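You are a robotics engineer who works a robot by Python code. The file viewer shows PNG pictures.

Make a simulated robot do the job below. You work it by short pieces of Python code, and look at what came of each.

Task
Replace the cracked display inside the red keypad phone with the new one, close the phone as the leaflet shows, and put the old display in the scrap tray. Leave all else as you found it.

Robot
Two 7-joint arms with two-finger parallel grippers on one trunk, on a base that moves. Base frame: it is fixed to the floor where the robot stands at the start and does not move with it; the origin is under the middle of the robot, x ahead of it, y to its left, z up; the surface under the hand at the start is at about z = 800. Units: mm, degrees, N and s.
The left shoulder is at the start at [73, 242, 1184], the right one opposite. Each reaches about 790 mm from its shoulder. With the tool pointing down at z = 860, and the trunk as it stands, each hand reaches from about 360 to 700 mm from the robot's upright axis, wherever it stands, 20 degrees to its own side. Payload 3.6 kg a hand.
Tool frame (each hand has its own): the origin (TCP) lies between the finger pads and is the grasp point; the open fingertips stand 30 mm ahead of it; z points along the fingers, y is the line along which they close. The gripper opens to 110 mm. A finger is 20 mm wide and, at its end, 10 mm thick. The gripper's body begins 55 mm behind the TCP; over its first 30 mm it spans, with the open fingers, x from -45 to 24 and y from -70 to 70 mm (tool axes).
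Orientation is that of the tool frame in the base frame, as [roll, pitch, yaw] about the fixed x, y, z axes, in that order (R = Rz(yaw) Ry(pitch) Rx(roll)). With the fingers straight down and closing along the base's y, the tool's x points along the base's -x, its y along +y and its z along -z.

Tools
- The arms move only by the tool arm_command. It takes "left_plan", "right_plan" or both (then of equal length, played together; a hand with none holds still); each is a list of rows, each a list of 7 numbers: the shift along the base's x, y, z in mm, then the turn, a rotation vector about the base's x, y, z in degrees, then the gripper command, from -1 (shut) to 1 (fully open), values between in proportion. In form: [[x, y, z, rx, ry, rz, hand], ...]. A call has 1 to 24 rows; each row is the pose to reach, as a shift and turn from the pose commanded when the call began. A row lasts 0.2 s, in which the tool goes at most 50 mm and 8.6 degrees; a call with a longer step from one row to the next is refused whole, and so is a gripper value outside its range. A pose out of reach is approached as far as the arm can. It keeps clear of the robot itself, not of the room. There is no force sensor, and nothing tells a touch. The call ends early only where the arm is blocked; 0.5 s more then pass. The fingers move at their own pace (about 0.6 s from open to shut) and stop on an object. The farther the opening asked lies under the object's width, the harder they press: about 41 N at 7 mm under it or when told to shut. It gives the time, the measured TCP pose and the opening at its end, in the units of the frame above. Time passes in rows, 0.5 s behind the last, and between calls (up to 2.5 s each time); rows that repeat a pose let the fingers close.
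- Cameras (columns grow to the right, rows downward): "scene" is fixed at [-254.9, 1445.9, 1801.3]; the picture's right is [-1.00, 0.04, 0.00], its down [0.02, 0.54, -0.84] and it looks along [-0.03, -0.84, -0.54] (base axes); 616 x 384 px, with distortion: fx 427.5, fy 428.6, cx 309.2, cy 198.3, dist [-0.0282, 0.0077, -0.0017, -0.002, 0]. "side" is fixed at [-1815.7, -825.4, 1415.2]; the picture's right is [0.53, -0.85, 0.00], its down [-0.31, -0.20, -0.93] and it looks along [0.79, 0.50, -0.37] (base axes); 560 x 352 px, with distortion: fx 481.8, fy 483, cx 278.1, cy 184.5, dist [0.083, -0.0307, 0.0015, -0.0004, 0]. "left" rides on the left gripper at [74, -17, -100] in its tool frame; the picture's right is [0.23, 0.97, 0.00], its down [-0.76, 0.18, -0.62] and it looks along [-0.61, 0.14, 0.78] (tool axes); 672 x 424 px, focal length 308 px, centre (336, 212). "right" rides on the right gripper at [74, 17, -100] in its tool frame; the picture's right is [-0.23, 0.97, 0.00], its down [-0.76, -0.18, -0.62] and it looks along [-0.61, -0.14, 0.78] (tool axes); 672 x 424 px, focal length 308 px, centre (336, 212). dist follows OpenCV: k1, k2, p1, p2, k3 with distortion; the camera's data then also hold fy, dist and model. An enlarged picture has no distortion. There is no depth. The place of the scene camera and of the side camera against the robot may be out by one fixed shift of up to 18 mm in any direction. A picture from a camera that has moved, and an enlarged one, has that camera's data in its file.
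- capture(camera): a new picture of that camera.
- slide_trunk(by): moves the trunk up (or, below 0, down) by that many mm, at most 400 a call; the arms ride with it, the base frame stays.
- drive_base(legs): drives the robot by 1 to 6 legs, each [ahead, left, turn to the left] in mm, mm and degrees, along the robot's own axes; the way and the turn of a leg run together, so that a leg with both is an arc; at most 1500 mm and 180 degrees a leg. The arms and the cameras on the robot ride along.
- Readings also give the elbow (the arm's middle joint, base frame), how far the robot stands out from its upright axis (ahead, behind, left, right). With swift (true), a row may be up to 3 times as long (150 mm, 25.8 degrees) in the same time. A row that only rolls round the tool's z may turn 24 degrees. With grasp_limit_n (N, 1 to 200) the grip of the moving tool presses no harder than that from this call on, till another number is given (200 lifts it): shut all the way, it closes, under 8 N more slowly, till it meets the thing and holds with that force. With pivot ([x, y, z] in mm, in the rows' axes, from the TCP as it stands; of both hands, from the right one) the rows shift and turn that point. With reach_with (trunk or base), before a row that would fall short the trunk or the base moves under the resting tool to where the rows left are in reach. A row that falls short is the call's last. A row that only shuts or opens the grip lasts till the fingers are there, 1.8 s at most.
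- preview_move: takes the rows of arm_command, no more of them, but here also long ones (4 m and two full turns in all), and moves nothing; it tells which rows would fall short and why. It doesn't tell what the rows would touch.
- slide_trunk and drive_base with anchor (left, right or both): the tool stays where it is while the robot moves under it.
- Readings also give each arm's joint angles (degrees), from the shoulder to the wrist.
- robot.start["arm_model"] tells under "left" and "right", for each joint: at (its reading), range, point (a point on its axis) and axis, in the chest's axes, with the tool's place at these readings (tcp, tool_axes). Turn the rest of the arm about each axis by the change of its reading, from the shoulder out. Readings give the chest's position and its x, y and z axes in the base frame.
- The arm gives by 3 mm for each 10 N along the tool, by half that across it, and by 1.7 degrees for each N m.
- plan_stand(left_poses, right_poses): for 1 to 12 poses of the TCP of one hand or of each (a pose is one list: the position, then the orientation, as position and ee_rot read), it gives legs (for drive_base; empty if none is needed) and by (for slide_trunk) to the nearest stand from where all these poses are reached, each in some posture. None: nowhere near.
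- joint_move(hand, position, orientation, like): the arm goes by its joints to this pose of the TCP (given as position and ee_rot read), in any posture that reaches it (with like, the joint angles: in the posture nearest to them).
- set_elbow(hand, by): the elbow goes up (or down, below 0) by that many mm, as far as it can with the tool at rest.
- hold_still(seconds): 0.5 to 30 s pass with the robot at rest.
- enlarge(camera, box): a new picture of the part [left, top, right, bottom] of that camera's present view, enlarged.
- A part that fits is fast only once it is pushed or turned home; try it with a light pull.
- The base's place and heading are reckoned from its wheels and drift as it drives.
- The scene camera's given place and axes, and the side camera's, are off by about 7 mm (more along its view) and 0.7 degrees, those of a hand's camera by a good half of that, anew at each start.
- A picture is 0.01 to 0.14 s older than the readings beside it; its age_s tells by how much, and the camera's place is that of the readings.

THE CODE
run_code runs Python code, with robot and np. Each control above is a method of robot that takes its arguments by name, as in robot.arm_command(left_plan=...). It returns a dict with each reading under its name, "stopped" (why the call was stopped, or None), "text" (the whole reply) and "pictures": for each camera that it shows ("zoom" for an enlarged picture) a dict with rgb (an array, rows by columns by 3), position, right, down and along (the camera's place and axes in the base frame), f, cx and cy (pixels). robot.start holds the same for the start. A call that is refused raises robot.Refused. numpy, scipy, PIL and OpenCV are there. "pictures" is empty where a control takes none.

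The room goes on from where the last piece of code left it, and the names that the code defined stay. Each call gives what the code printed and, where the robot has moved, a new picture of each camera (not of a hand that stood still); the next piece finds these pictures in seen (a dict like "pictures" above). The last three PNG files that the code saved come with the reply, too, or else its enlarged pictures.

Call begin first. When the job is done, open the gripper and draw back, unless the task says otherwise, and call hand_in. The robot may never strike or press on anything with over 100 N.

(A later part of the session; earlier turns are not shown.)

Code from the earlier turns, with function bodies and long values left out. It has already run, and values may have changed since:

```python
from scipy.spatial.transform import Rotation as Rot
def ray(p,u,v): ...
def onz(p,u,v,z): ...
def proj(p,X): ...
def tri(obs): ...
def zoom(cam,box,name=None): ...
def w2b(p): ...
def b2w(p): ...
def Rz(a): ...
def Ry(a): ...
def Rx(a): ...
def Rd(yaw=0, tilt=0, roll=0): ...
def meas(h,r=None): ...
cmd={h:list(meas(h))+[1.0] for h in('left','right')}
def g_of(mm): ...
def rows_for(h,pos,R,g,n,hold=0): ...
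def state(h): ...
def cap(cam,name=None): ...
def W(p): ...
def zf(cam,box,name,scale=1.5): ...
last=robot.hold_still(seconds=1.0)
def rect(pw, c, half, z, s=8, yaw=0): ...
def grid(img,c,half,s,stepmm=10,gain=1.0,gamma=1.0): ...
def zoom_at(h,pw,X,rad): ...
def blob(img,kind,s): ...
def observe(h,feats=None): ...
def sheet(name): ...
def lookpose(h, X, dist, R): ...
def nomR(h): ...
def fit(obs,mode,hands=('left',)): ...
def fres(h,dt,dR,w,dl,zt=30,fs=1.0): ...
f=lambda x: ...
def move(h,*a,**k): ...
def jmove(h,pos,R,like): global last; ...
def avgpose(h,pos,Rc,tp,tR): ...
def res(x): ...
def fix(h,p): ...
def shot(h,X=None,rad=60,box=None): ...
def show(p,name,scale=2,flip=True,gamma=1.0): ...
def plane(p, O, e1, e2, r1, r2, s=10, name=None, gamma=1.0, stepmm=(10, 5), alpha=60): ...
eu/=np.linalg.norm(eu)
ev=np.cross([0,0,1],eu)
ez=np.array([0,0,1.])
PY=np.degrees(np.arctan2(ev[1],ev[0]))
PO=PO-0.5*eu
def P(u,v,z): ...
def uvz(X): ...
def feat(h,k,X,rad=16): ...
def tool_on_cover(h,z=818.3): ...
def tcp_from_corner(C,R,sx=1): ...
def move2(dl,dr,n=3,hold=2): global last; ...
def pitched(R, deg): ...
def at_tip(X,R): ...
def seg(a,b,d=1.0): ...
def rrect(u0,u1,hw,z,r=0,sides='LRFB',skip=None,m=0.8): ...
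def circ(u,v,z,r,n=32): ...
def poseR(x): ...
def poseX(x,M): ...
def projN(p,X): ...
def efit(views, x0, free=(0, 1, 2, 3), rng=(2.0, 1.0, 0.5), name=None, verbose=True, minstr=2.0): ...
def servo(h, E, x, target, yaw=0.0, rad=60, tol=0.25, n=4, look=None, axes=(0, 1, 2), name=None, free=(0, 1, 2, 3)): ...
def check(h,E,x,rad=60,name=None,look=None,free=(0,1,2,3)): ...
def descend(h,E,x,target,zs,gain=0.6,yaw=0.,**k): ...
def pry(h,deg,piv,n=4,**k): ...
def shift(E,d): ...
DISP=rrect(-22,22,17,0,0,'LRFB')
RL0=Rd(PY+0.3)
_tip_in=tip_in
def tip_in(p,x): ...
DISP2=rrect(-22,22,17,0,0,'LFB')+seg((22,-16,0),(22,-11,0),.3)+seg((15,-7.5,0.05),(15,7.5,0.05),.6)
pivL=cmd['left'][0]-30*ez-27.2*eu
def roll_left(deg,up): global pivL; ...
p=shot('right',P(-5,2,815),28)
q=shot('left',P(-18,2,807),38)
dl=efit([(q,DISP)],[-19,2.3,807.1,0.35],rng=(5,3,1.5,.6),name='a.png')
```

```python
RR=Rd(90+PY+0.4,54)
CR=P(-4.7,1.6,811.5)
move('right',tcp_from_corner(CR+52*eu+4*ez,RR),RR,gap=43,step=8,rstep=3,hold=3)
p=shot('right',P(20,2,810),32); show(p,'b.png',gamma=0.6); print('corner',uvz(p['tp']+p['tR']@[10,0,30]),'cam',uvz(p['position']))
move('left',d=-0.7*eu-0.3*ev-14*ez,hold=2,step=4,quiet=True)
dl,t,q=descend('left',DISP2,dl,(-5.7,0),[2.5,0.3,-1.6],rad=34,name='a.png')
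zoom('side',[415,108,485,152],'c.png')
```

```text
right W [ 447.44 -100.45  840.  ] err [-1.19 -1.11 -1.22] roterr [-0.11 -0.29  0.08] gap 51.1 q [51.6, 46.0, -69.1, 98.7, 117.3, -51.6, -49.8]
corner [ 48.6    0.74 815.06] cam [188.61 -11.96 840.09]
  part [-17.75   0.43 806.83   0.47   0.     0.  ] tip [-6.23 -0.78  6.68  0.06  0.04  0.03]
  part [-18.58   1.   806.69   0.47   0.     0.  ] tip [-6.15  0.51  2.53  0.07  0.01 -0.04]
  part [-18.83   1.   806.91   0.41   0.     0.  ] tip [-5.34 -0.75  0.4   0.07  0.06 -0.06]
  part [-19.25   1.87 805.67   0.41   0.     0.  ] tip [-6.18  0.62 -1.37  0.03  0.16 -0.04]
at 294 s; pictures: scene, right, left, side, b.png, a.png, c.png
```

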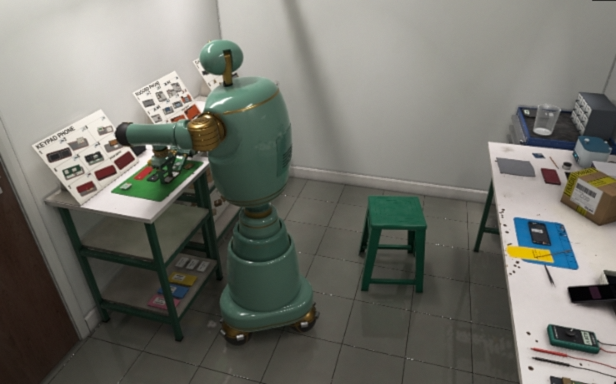

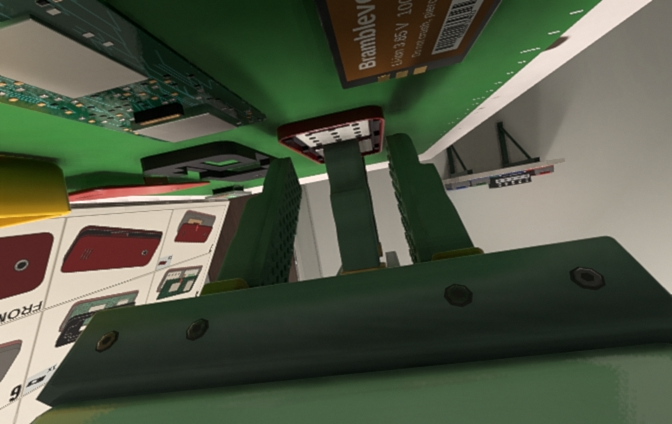

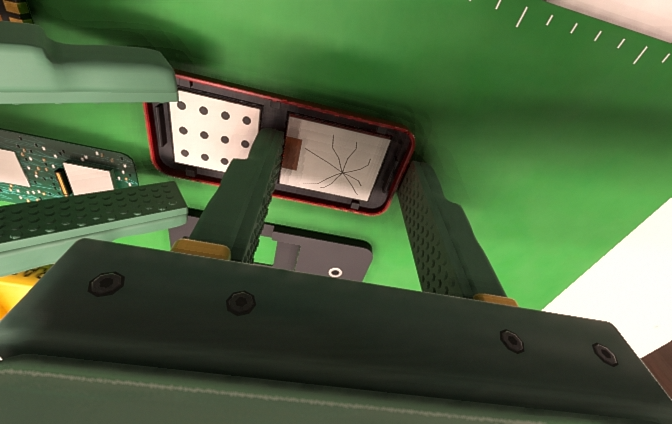

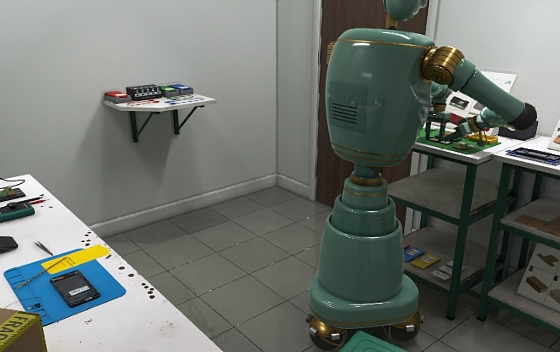

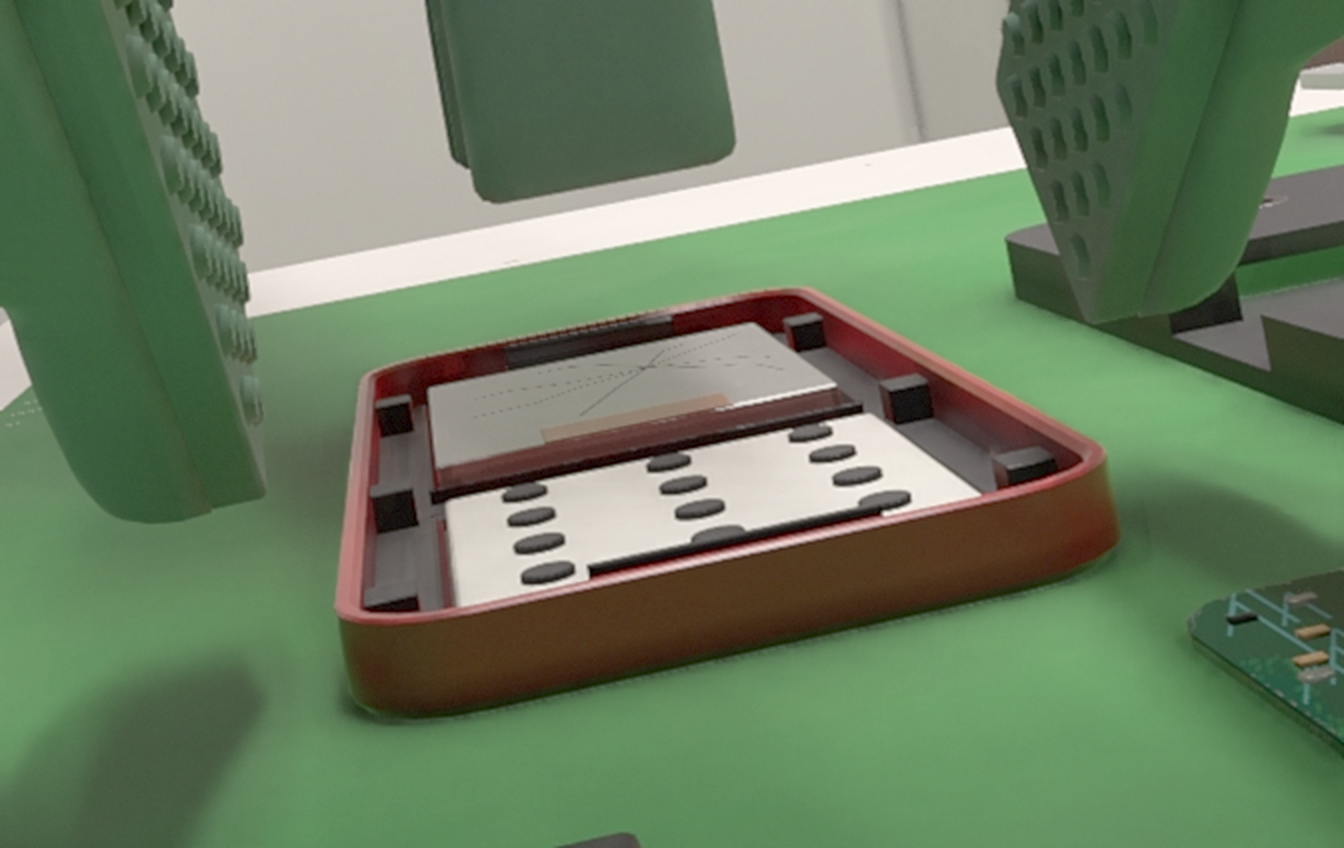

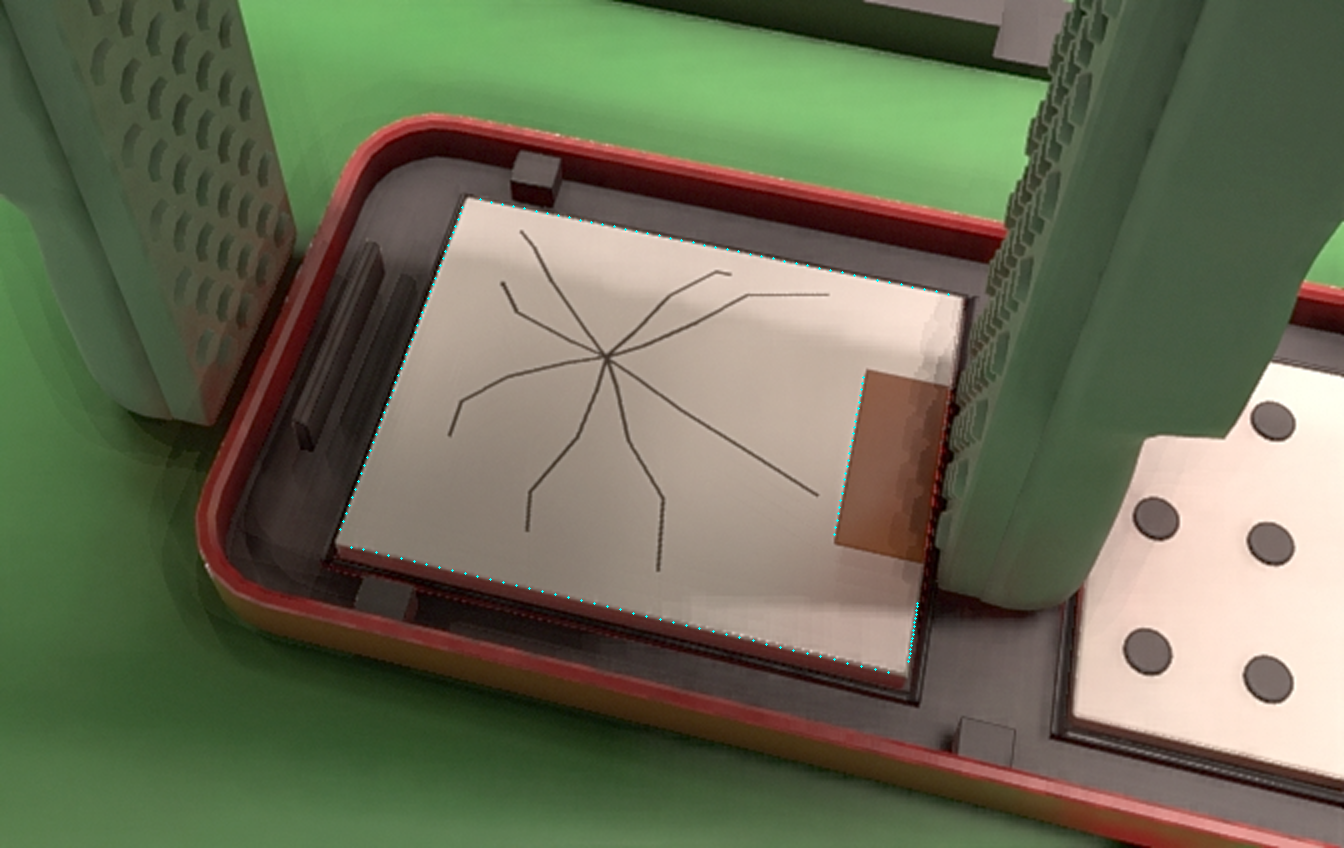

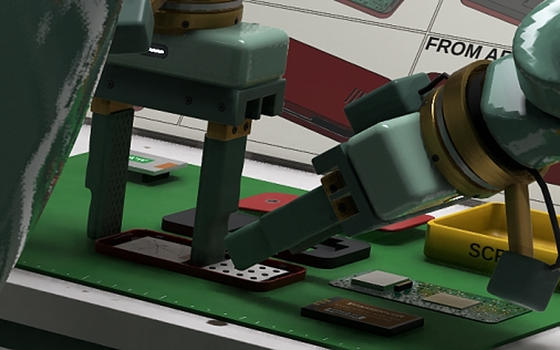

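```python
move('left',d=-0.5*ez+0.2*eu,hold=1,quiet=True)
move('left',gap=0,hold=8,grasp_limit_n=4)
dl,t,q=check('left',DISP2,dl,rad=34)
pivL=cmd['left'][0]-30*ez-27.2*eu
roll_left(7,0.3)
roll_left(7,0.6)
q=shot('left',P(-17,2,812),38); show(q,'a.png',gamma=0.6)
p=shot('right',P(0,2,815),26); show(p,'b.png',gamma=0.6)
dd=efit([(q,DISP2)],[dl[0]-1.5,dl[1],dl[2]+6.5,0.4,17,0],free=(0,1,2,3,4),rng=(3,1.5,.6))
```

```text
left W [452.82  -8.28 835.4 ] err [0.45 0.31 0.31] roterr [-0.2   0.11  0.21] gap 54.2 q [95.0, 6.2, -115.0, 86.6, 109.1, -75.8, 101.8]
  part [-19.13   1.57 806.86   0.53   0.     0.  ] tip [-5.39  0.81 -1.43 -0.06  0.24 -0.07]
left W [450.92  -5.   838.7 ] err [-1.58 -0.27  0.22] roterr [0.11 0.28 0.21] gap 54.0 q [93.6, 11.7, -112.5, 90.7, 105.4, -70.3, 98.7]
left W [453.18  -1.95 841.8 ] err [ 0.54 -1.43  0.12] roterr [0.   0.16 0.12] gap 53.6 q [91.3, 17.1, -109.8, 93.9, 102.1, -64.5, 94.3]
fit [-19.41   2.15 813.67   0.38  17.67   0.  ] n 170 / 171 inl 168 med 0.025
at 307 s; pictures: scene, left, side, a.png, b.png
```

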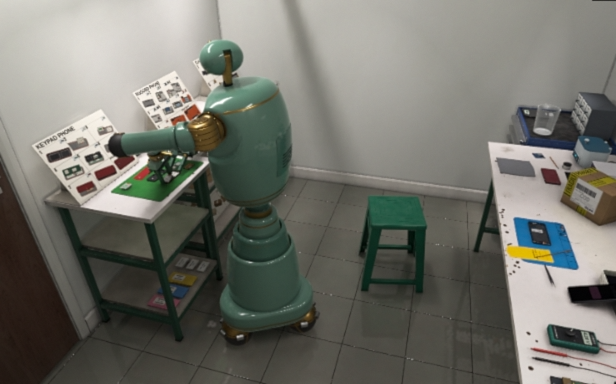

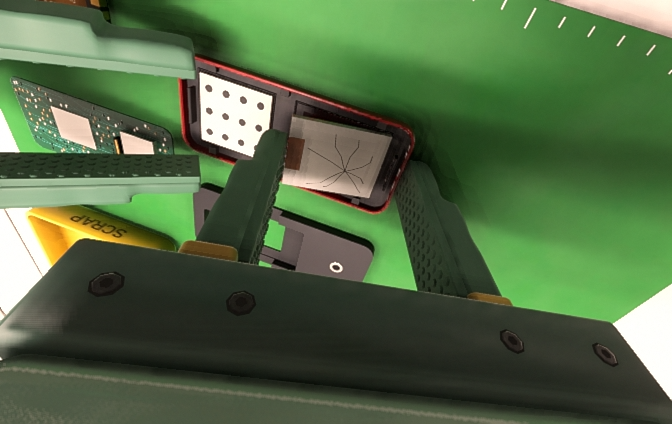

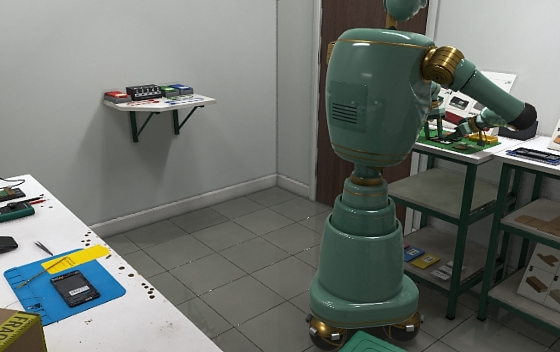

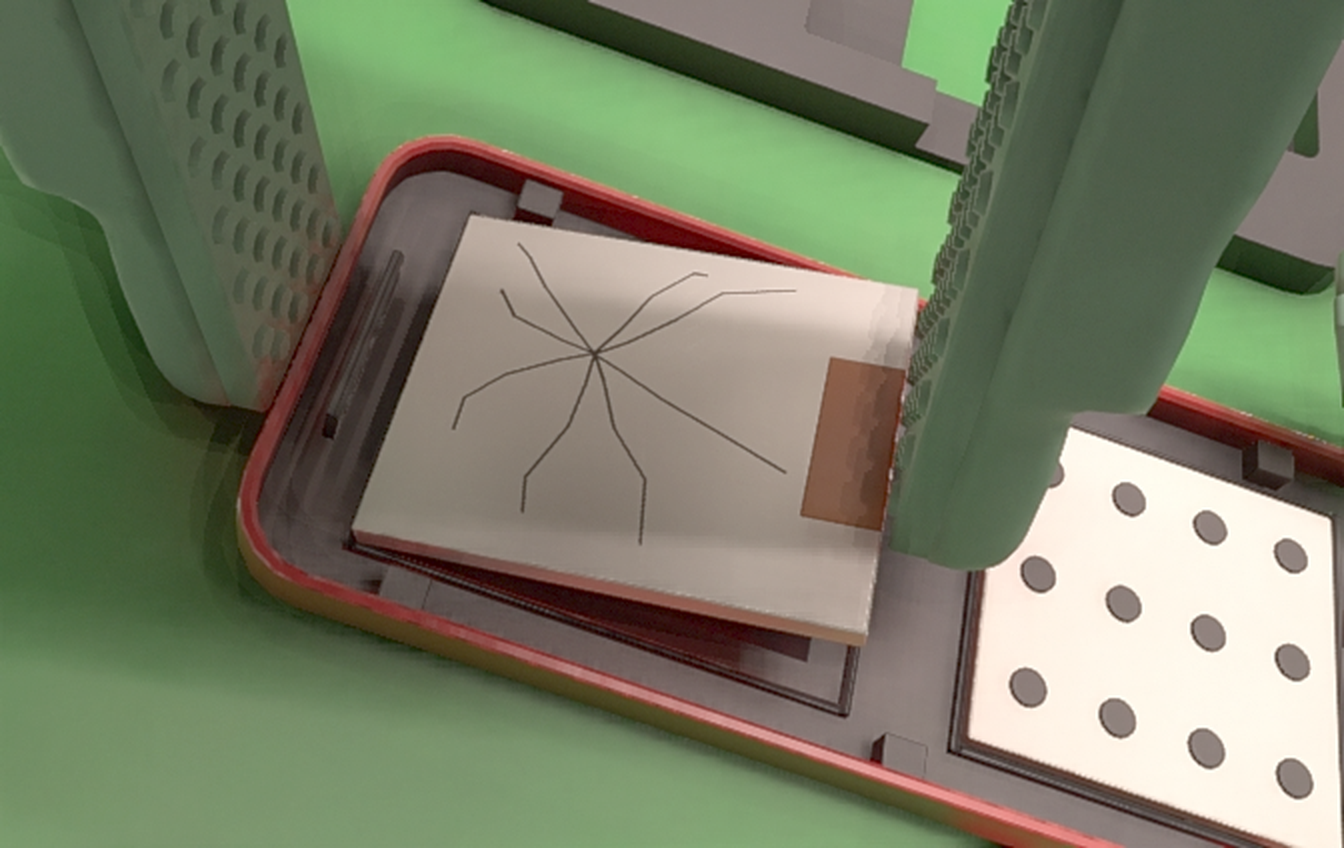

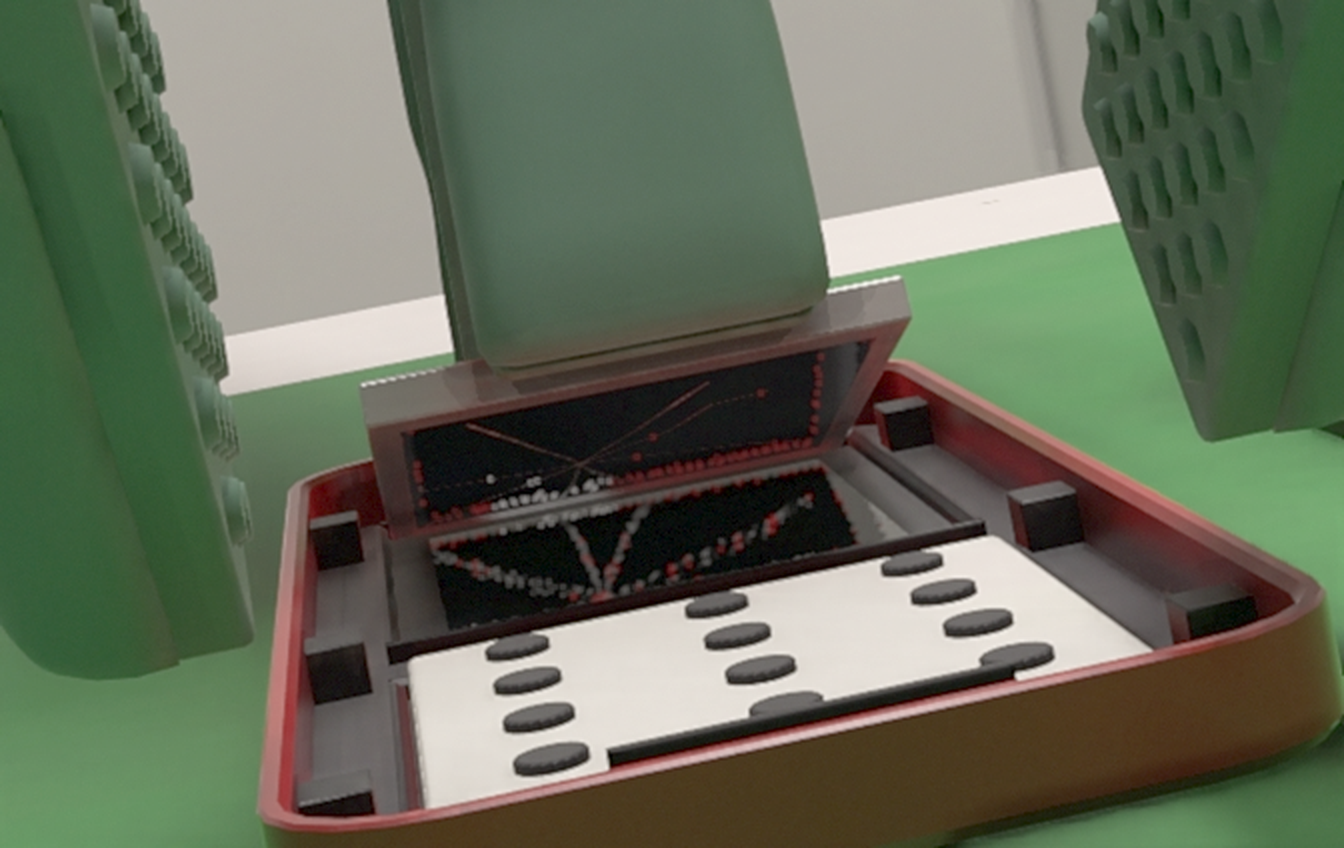

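```python
move('right',d=-55*eu-3*ez+0.7*ev,step=5,hold=2)
p=shot('right',P(0,2,818),26); show(p,'b.png',gamma=0.6); print('corner',uvz(p['tp']+p['tR']@[10,0,30]), last['left_finger_gap'])
END=seg((22,-17,-0.3),(22,-17,-2.3),.1)+seg((22,17,-0.3),(22,17,-2.3),.1)+seg((22,-16.5,0),(22,-11,0),.3)+seg((22,11,0),(22,16.5,0),.3)
de=efit([(p,END)],dd,free=(1,2),rng=(2.5,1.2,.5),name='c.png'); print(_tip_in(p,de))
q=shot('left',P(-12,2,812),42); show(q,'a.png',gamma=0.6)
```

```text
right W [451.02 -44.82 838.9 ] err [-0.21 -0.43  0.68] roterr [-0.1  -0.12  0.12] gap 42.2 q [53.6, 38.2, -71.9, 97.0, 109.1, -48.9, -42.3]
corner [ -6.92   2.83 812.94] 53.6
fit [-19.41   2.23 814.49   0.38  17.67   0.  ] n 70 / 74 inl 55 med 0.111
[  8.28   0.49   4.22   0.38 -71.61  -0.02]
at 314 s; pictures: scene, right, side, b.png, c.png, a.png
```

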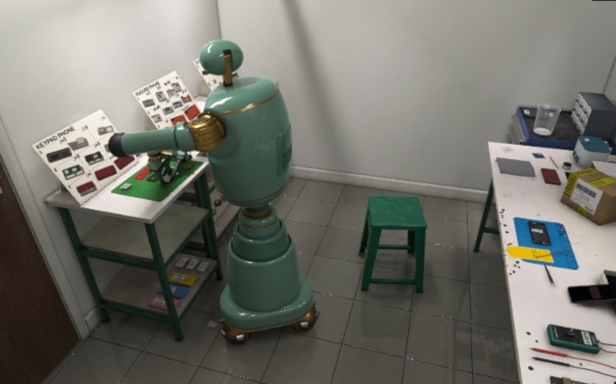

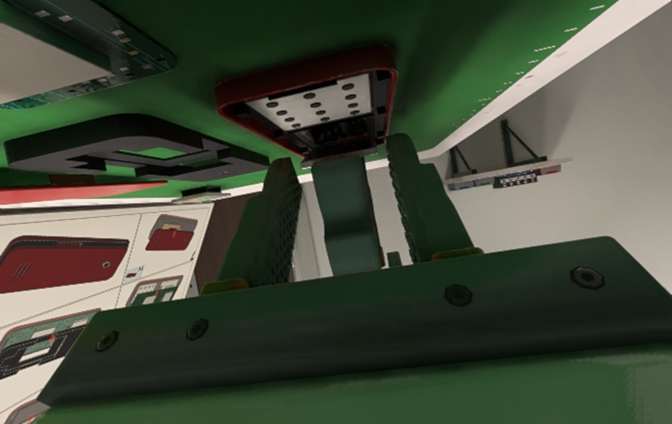

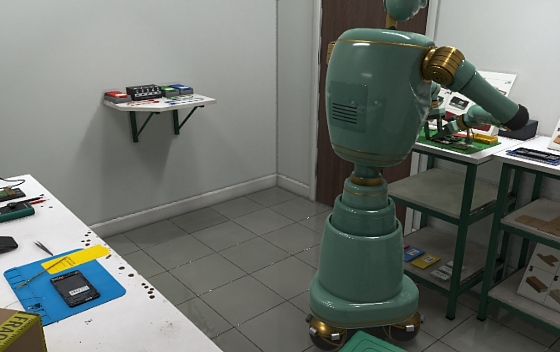

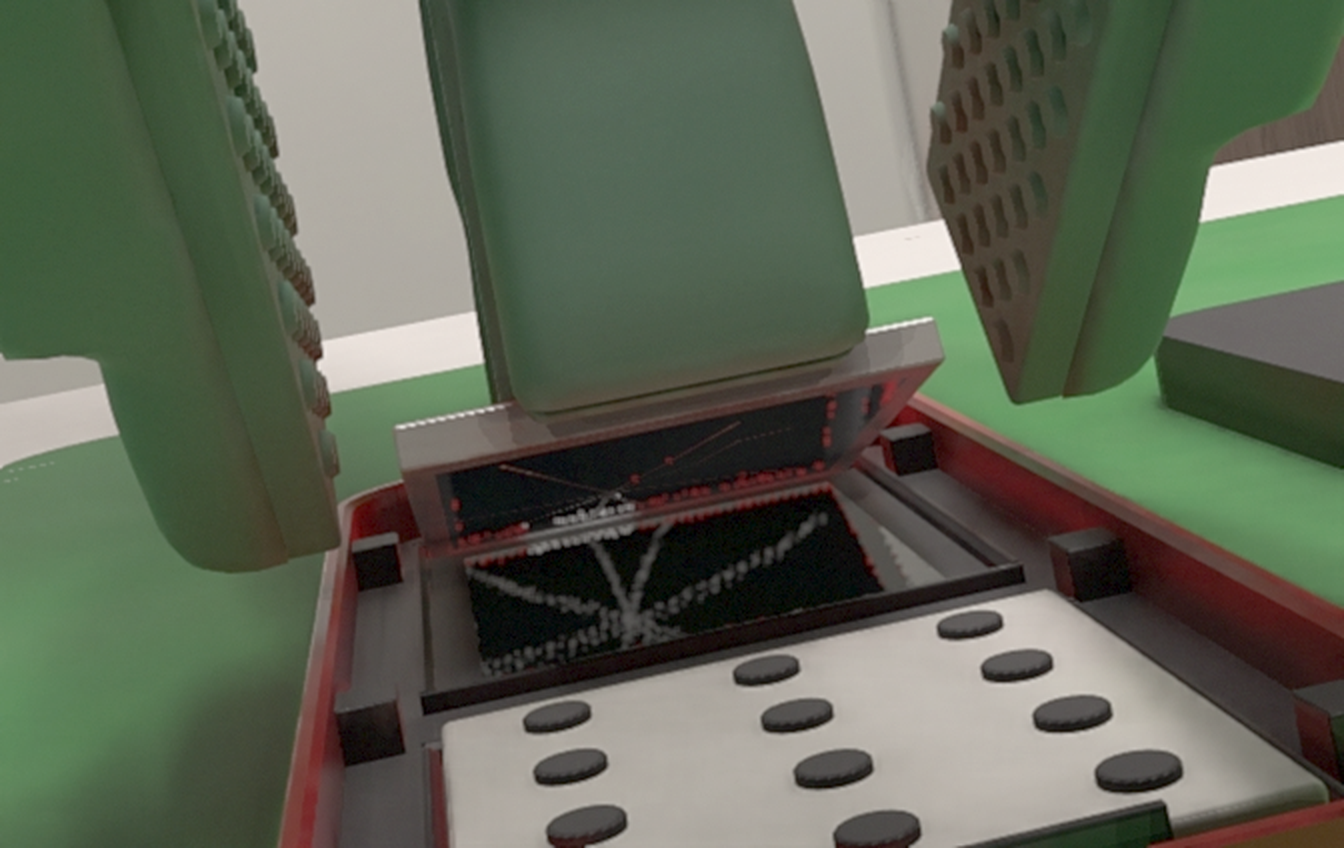

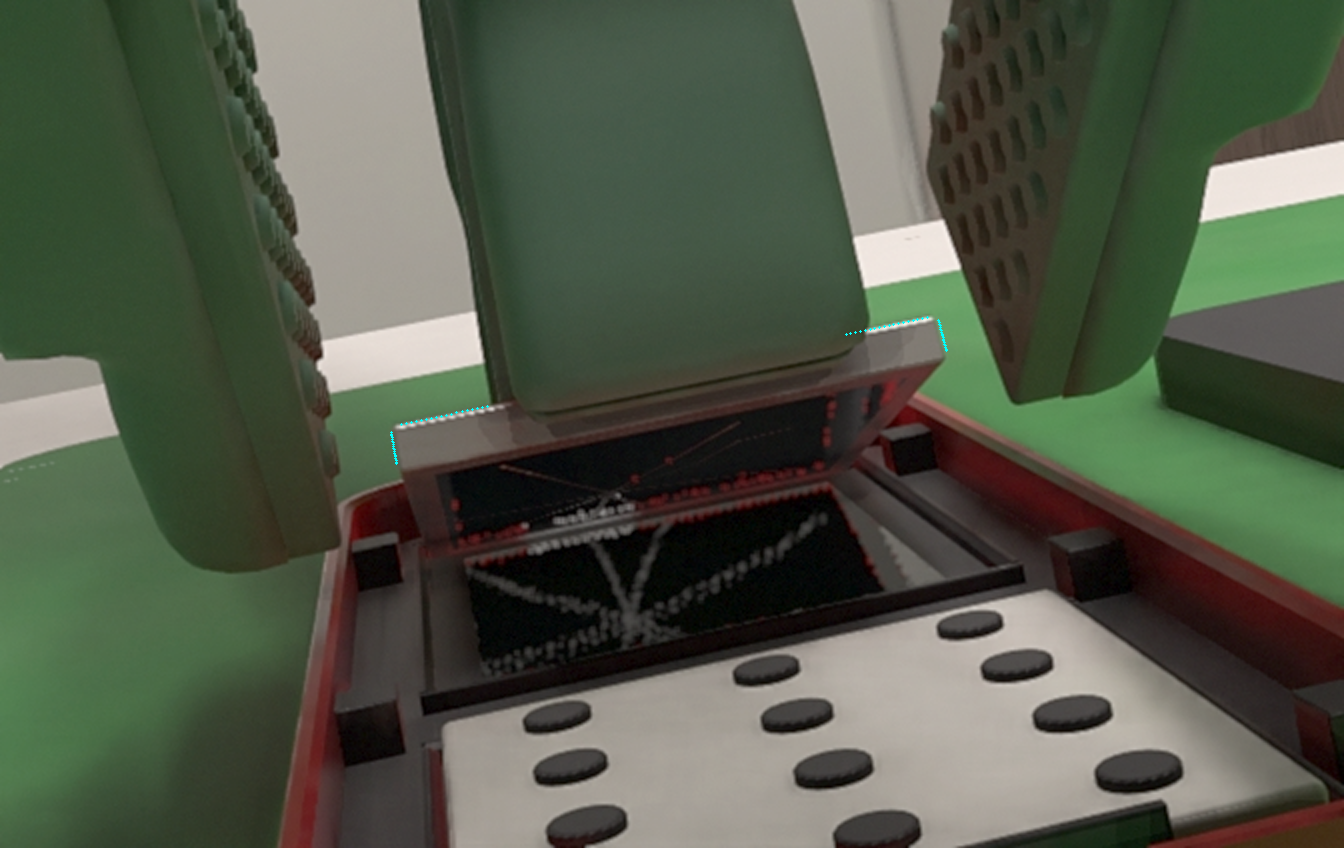

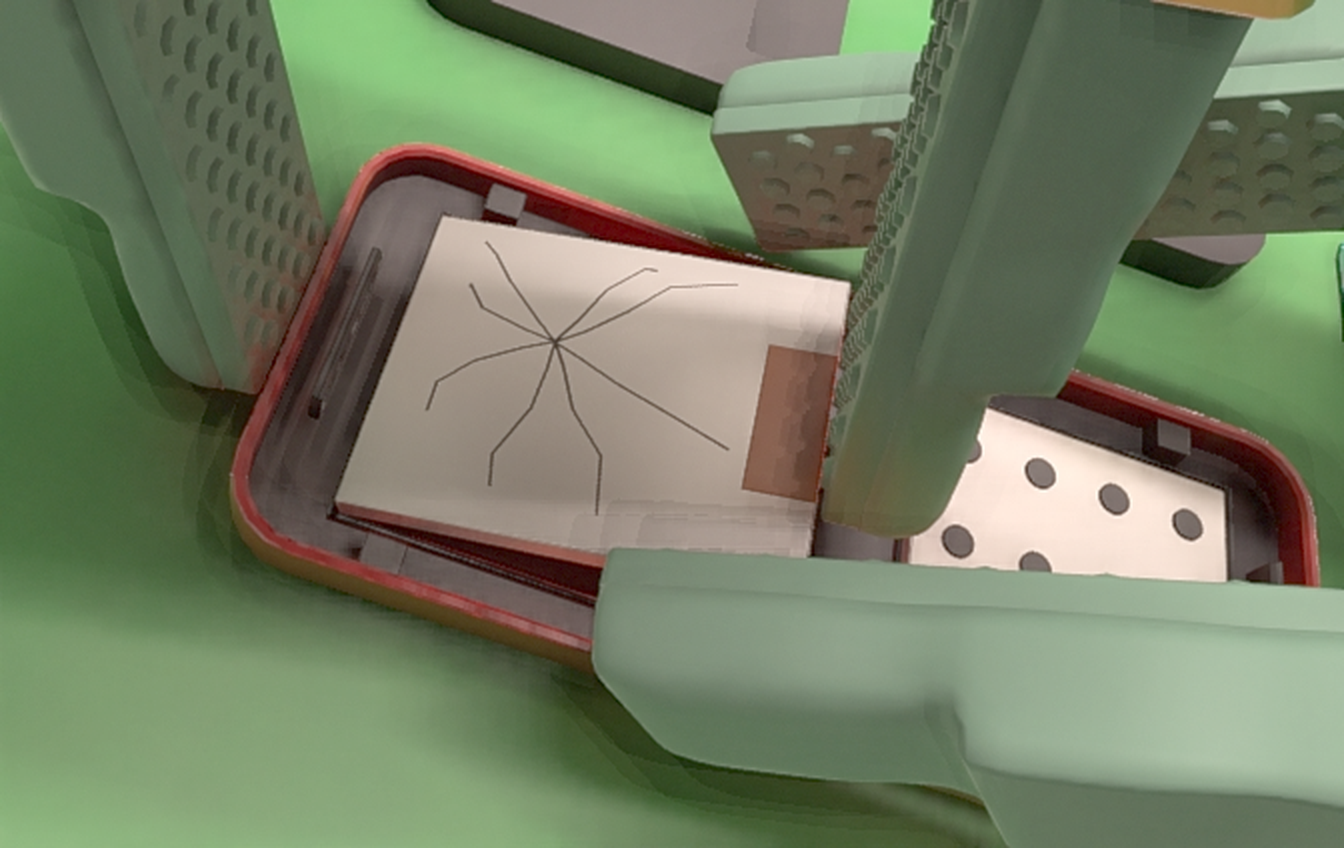

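```python
move('right',d=-0.4*ev-1.0*ez-1.5*eu,hold=1,quiet=True)
move('right',gap=0,hold=10,grasp_limit_n=7); print(last['left_finger_gap'])
if 32<last['right_finger_gap']<35:
    move('right',gap=0,hold=2,grasp_limit_n=12)
    move('left',gap=61,hold=4,grasp_limit_n=15)
    q=shot('left',P(-12,2,812),42); show(q,'a.png',gamma=0.6)
    ax=cmd['left'][1][:,2]
    move('left',d=-35*ax,step=5)
p=shot('right',P(0,2,818),26); show(p,'b.png',gamma=0.6)
```

```text
right W [450.15 -43.11 838.9 ] err [-0.74 -0.22  1.68] roterr [-0.2   0.06  0.17] gap 33.3 q [53.7, 37.9, -71.9, 96.6, 109.2, -49.1, -42.1]
53.6
right W [449.74 -43.45 838.6 ] err [-1.15 -0.57  1.38] roterr [-0.2   0.06  0.17] gap 33.2 q [53.6, 37.9, -71.9, 96.7, 109.2, -49.1, -42.1]
left W [452.09   0.11 841.6 ] err [-0.55  0.64 -0.08] roterr [-0.1   0.06  0.02] gap 60.8 q [91.4, 17.3, -109.8, 94.1, 102.1, -64.5, 94.2]
left W [452.47   8.33 875.3 ] err [-0.47  0.39 -0.34] roterr [-0.1   0.16  0.12] gap 60.8 q [95.8, 19.5, -109.6, 97.9, 105.9, -65.9, 94.9]
at 323 s; pictures: scene, right, left, side, a.png, b.png
```

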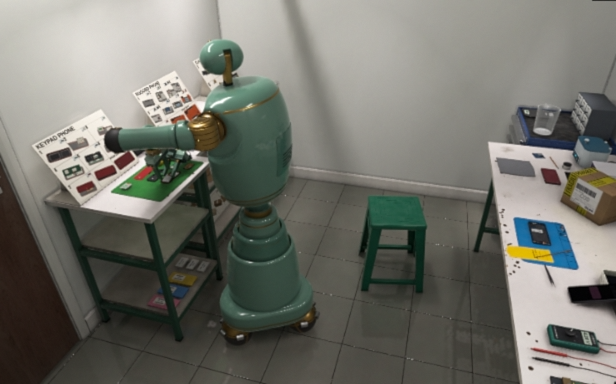

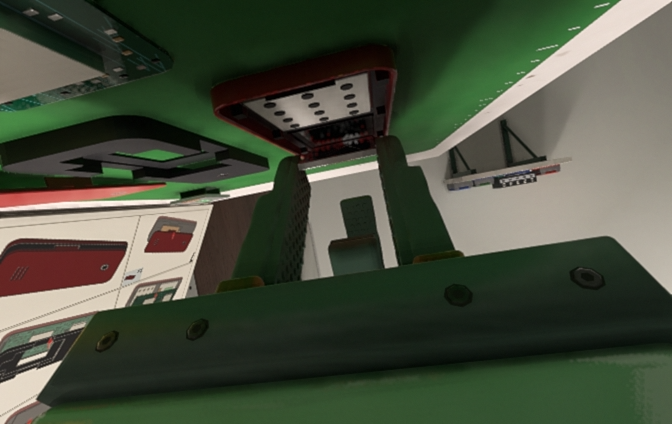

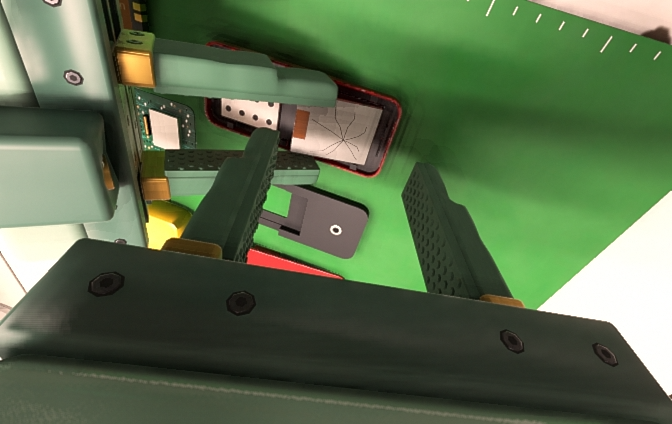

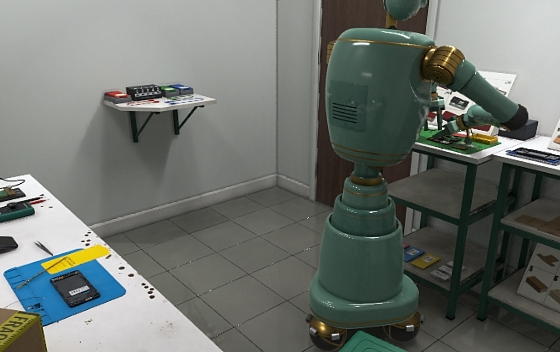

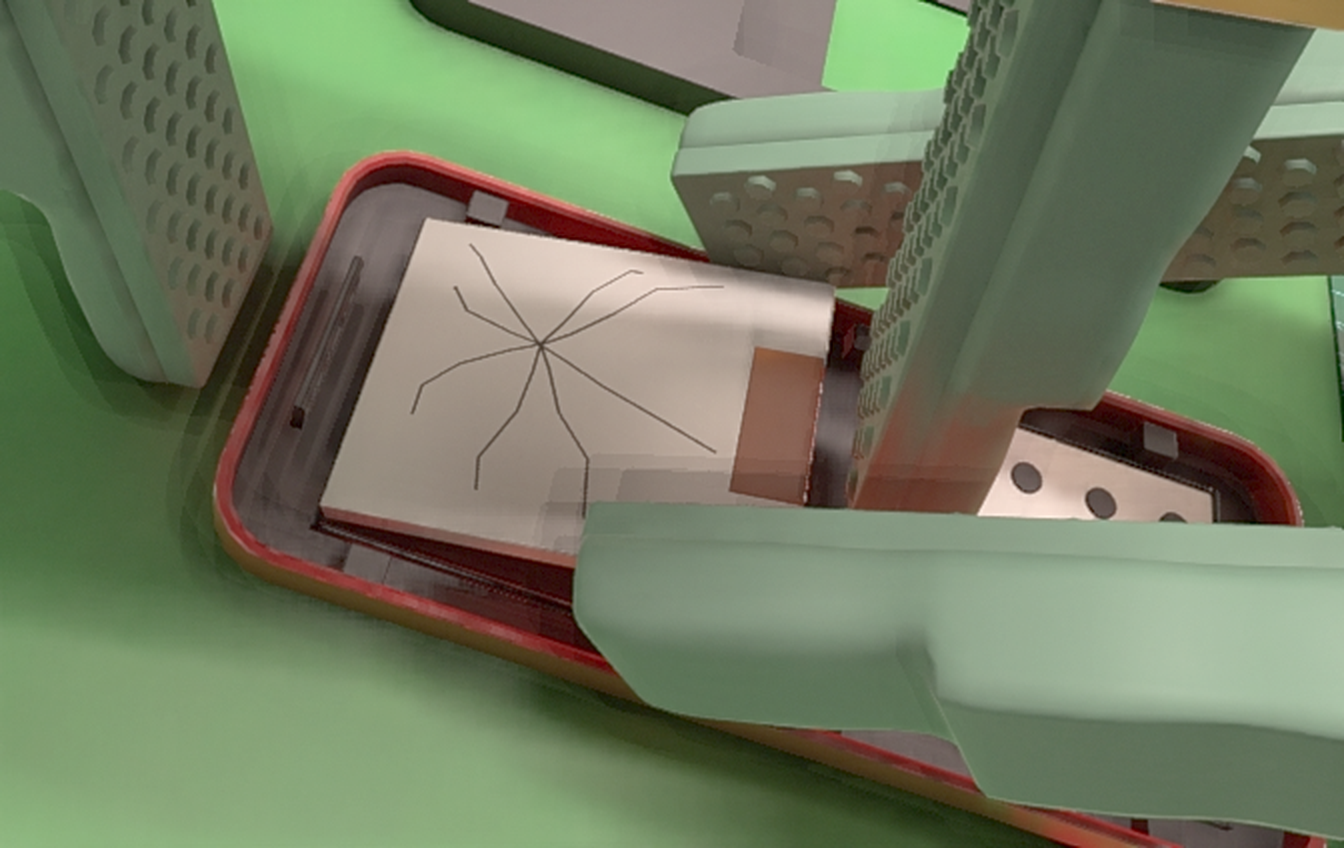

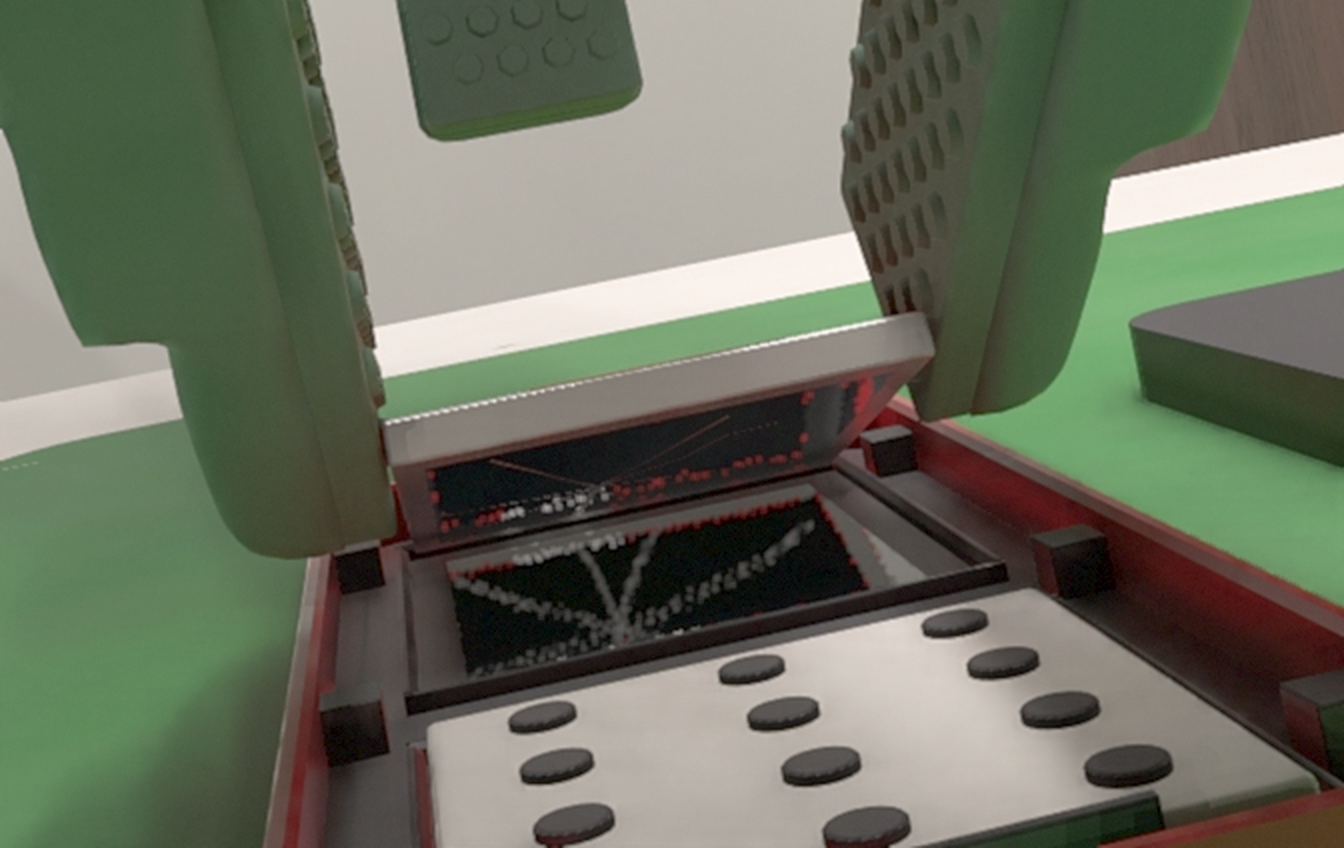

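```python
move('left',P(-90,2,905),RL0,step=12,rstep=4,quiet=True)
move('right',d=6*ez+1*eu,step=1.5,quiet=True)
move('right',d=65*ez,step=10,quiet=True)
RT=Rd(90+PY,22)
move('right',at_tip(P(110,125,895),RT),RT,step=15,rstep=4,hold=2)
move('left',P(-60,70,900),Rd(-70+PY,35),step=20,hold=2,gap=110)
p=shot('right',box=[100,0,572,298]); pT=p
q=shot('left',P(118,135,830),75); qT=q; show(q,'b.png',gamma=0.8)
plane(p,PO+823*ez,eu,ev,(55,185),(85,195),7,'a.png',stepmm=(10,10))
```

```text
right W [ 568.35 -160.95  924.3 ] err [-1.55 -1.82  1.48] roterr [-0.21 -0.18  0.21] gap 33.2 q [82.4, 35.3, -79.5, 78.8, 118.7, -87.5, -23.1]
left W [520.26  23.94 899.3 ] err [-0.95  0.03 -0.7 ] roterr [-0.15  0.12 -0.13] gap 110.3 q [86.5, 31.2, -97.4, 96.1, 95.4, -49.9, 6.2]
at 333 s; pictures: scene, right, left, side, b.png, a.png
```

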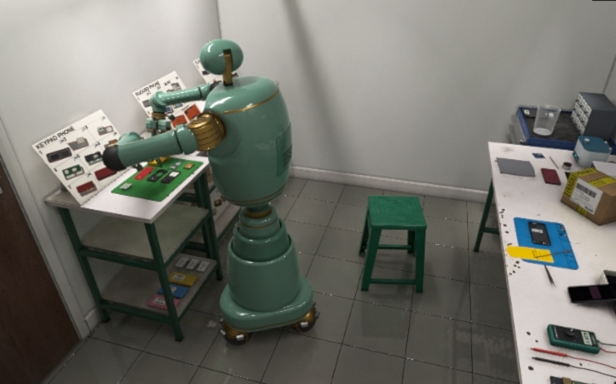

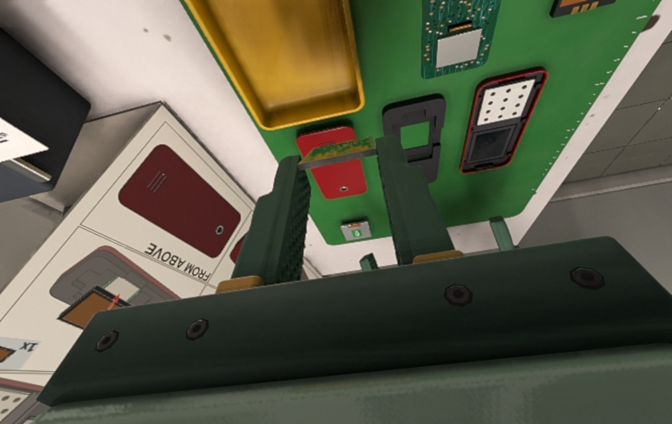

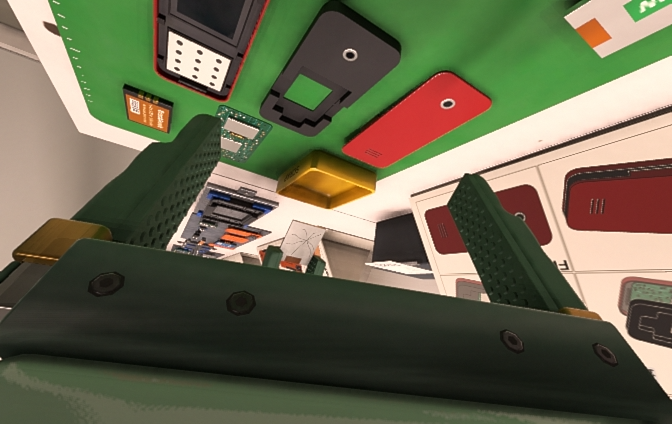

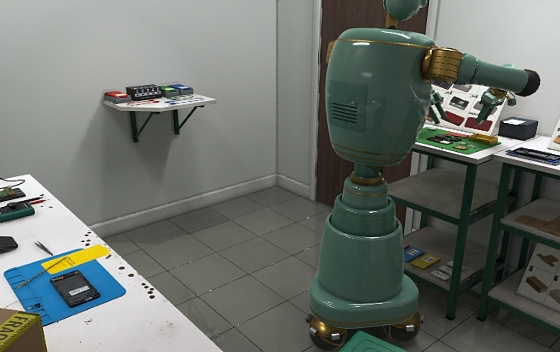

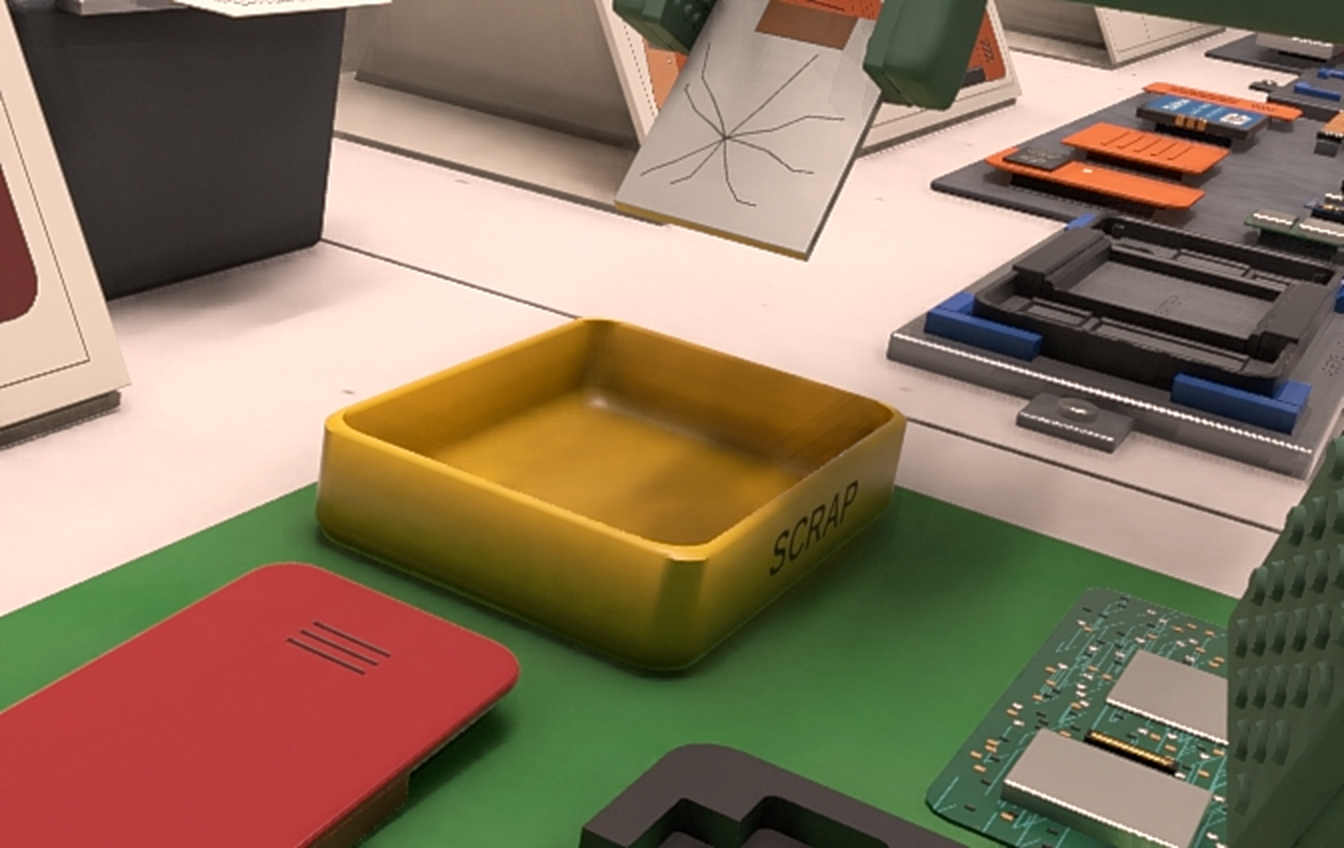

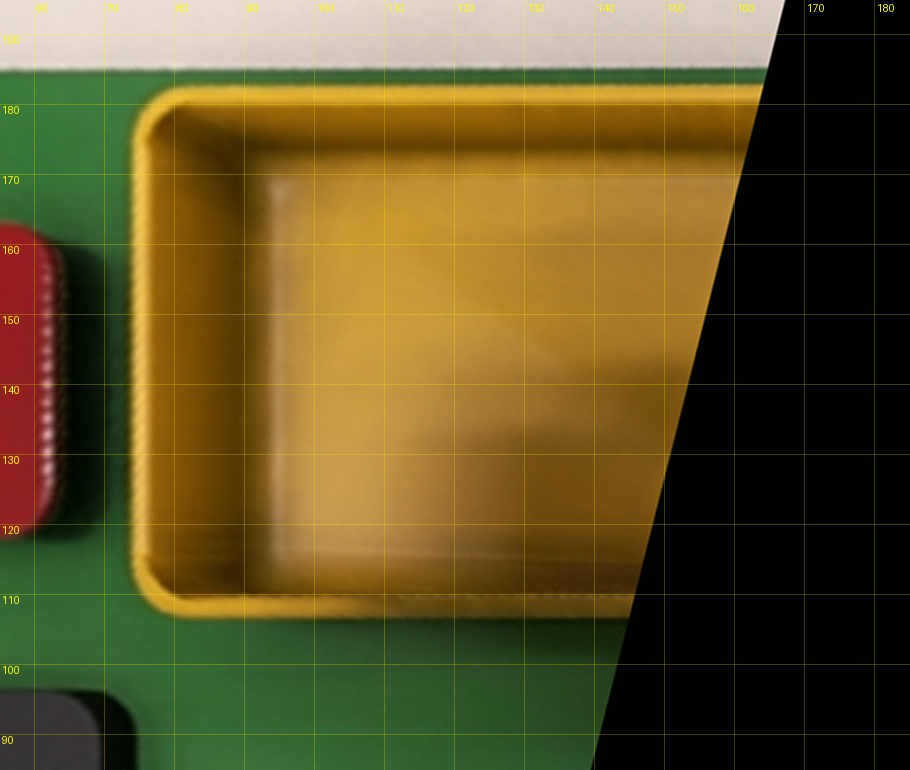

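```python
RT=Rd(90+PY,30)
move('right',tcp_from_corner(P(129,144.8,870),RT),RT,step=10,rstep=3,quiet=True)
move('right',tcp_from_corner(P(129,144.8,828),RT),RT,step=8,hold=2)
p=shot('right',box=[150,0,522,235]); show(p,'a.png',gamma=0.8); print('corner',uvz(p['tp']+p['tR']@[10,0,30]))
q=shot('left',P(118,140,825),55); show(q,'b.png',gamma=0.8)
```

```text
right W [ 589.69 -174.2   858.1 ] err [ 0.49 -0.3  -0.88] roterr [-0.4   0.1   0.14] gap 33.2 q [74.1, 32.6, -75.9, 65.2, 120.6, -79.4, -42.0]
corner [129.13 144.87 828.28]
at 336 s; pictures: scene, right, side, a.png, b.png
```

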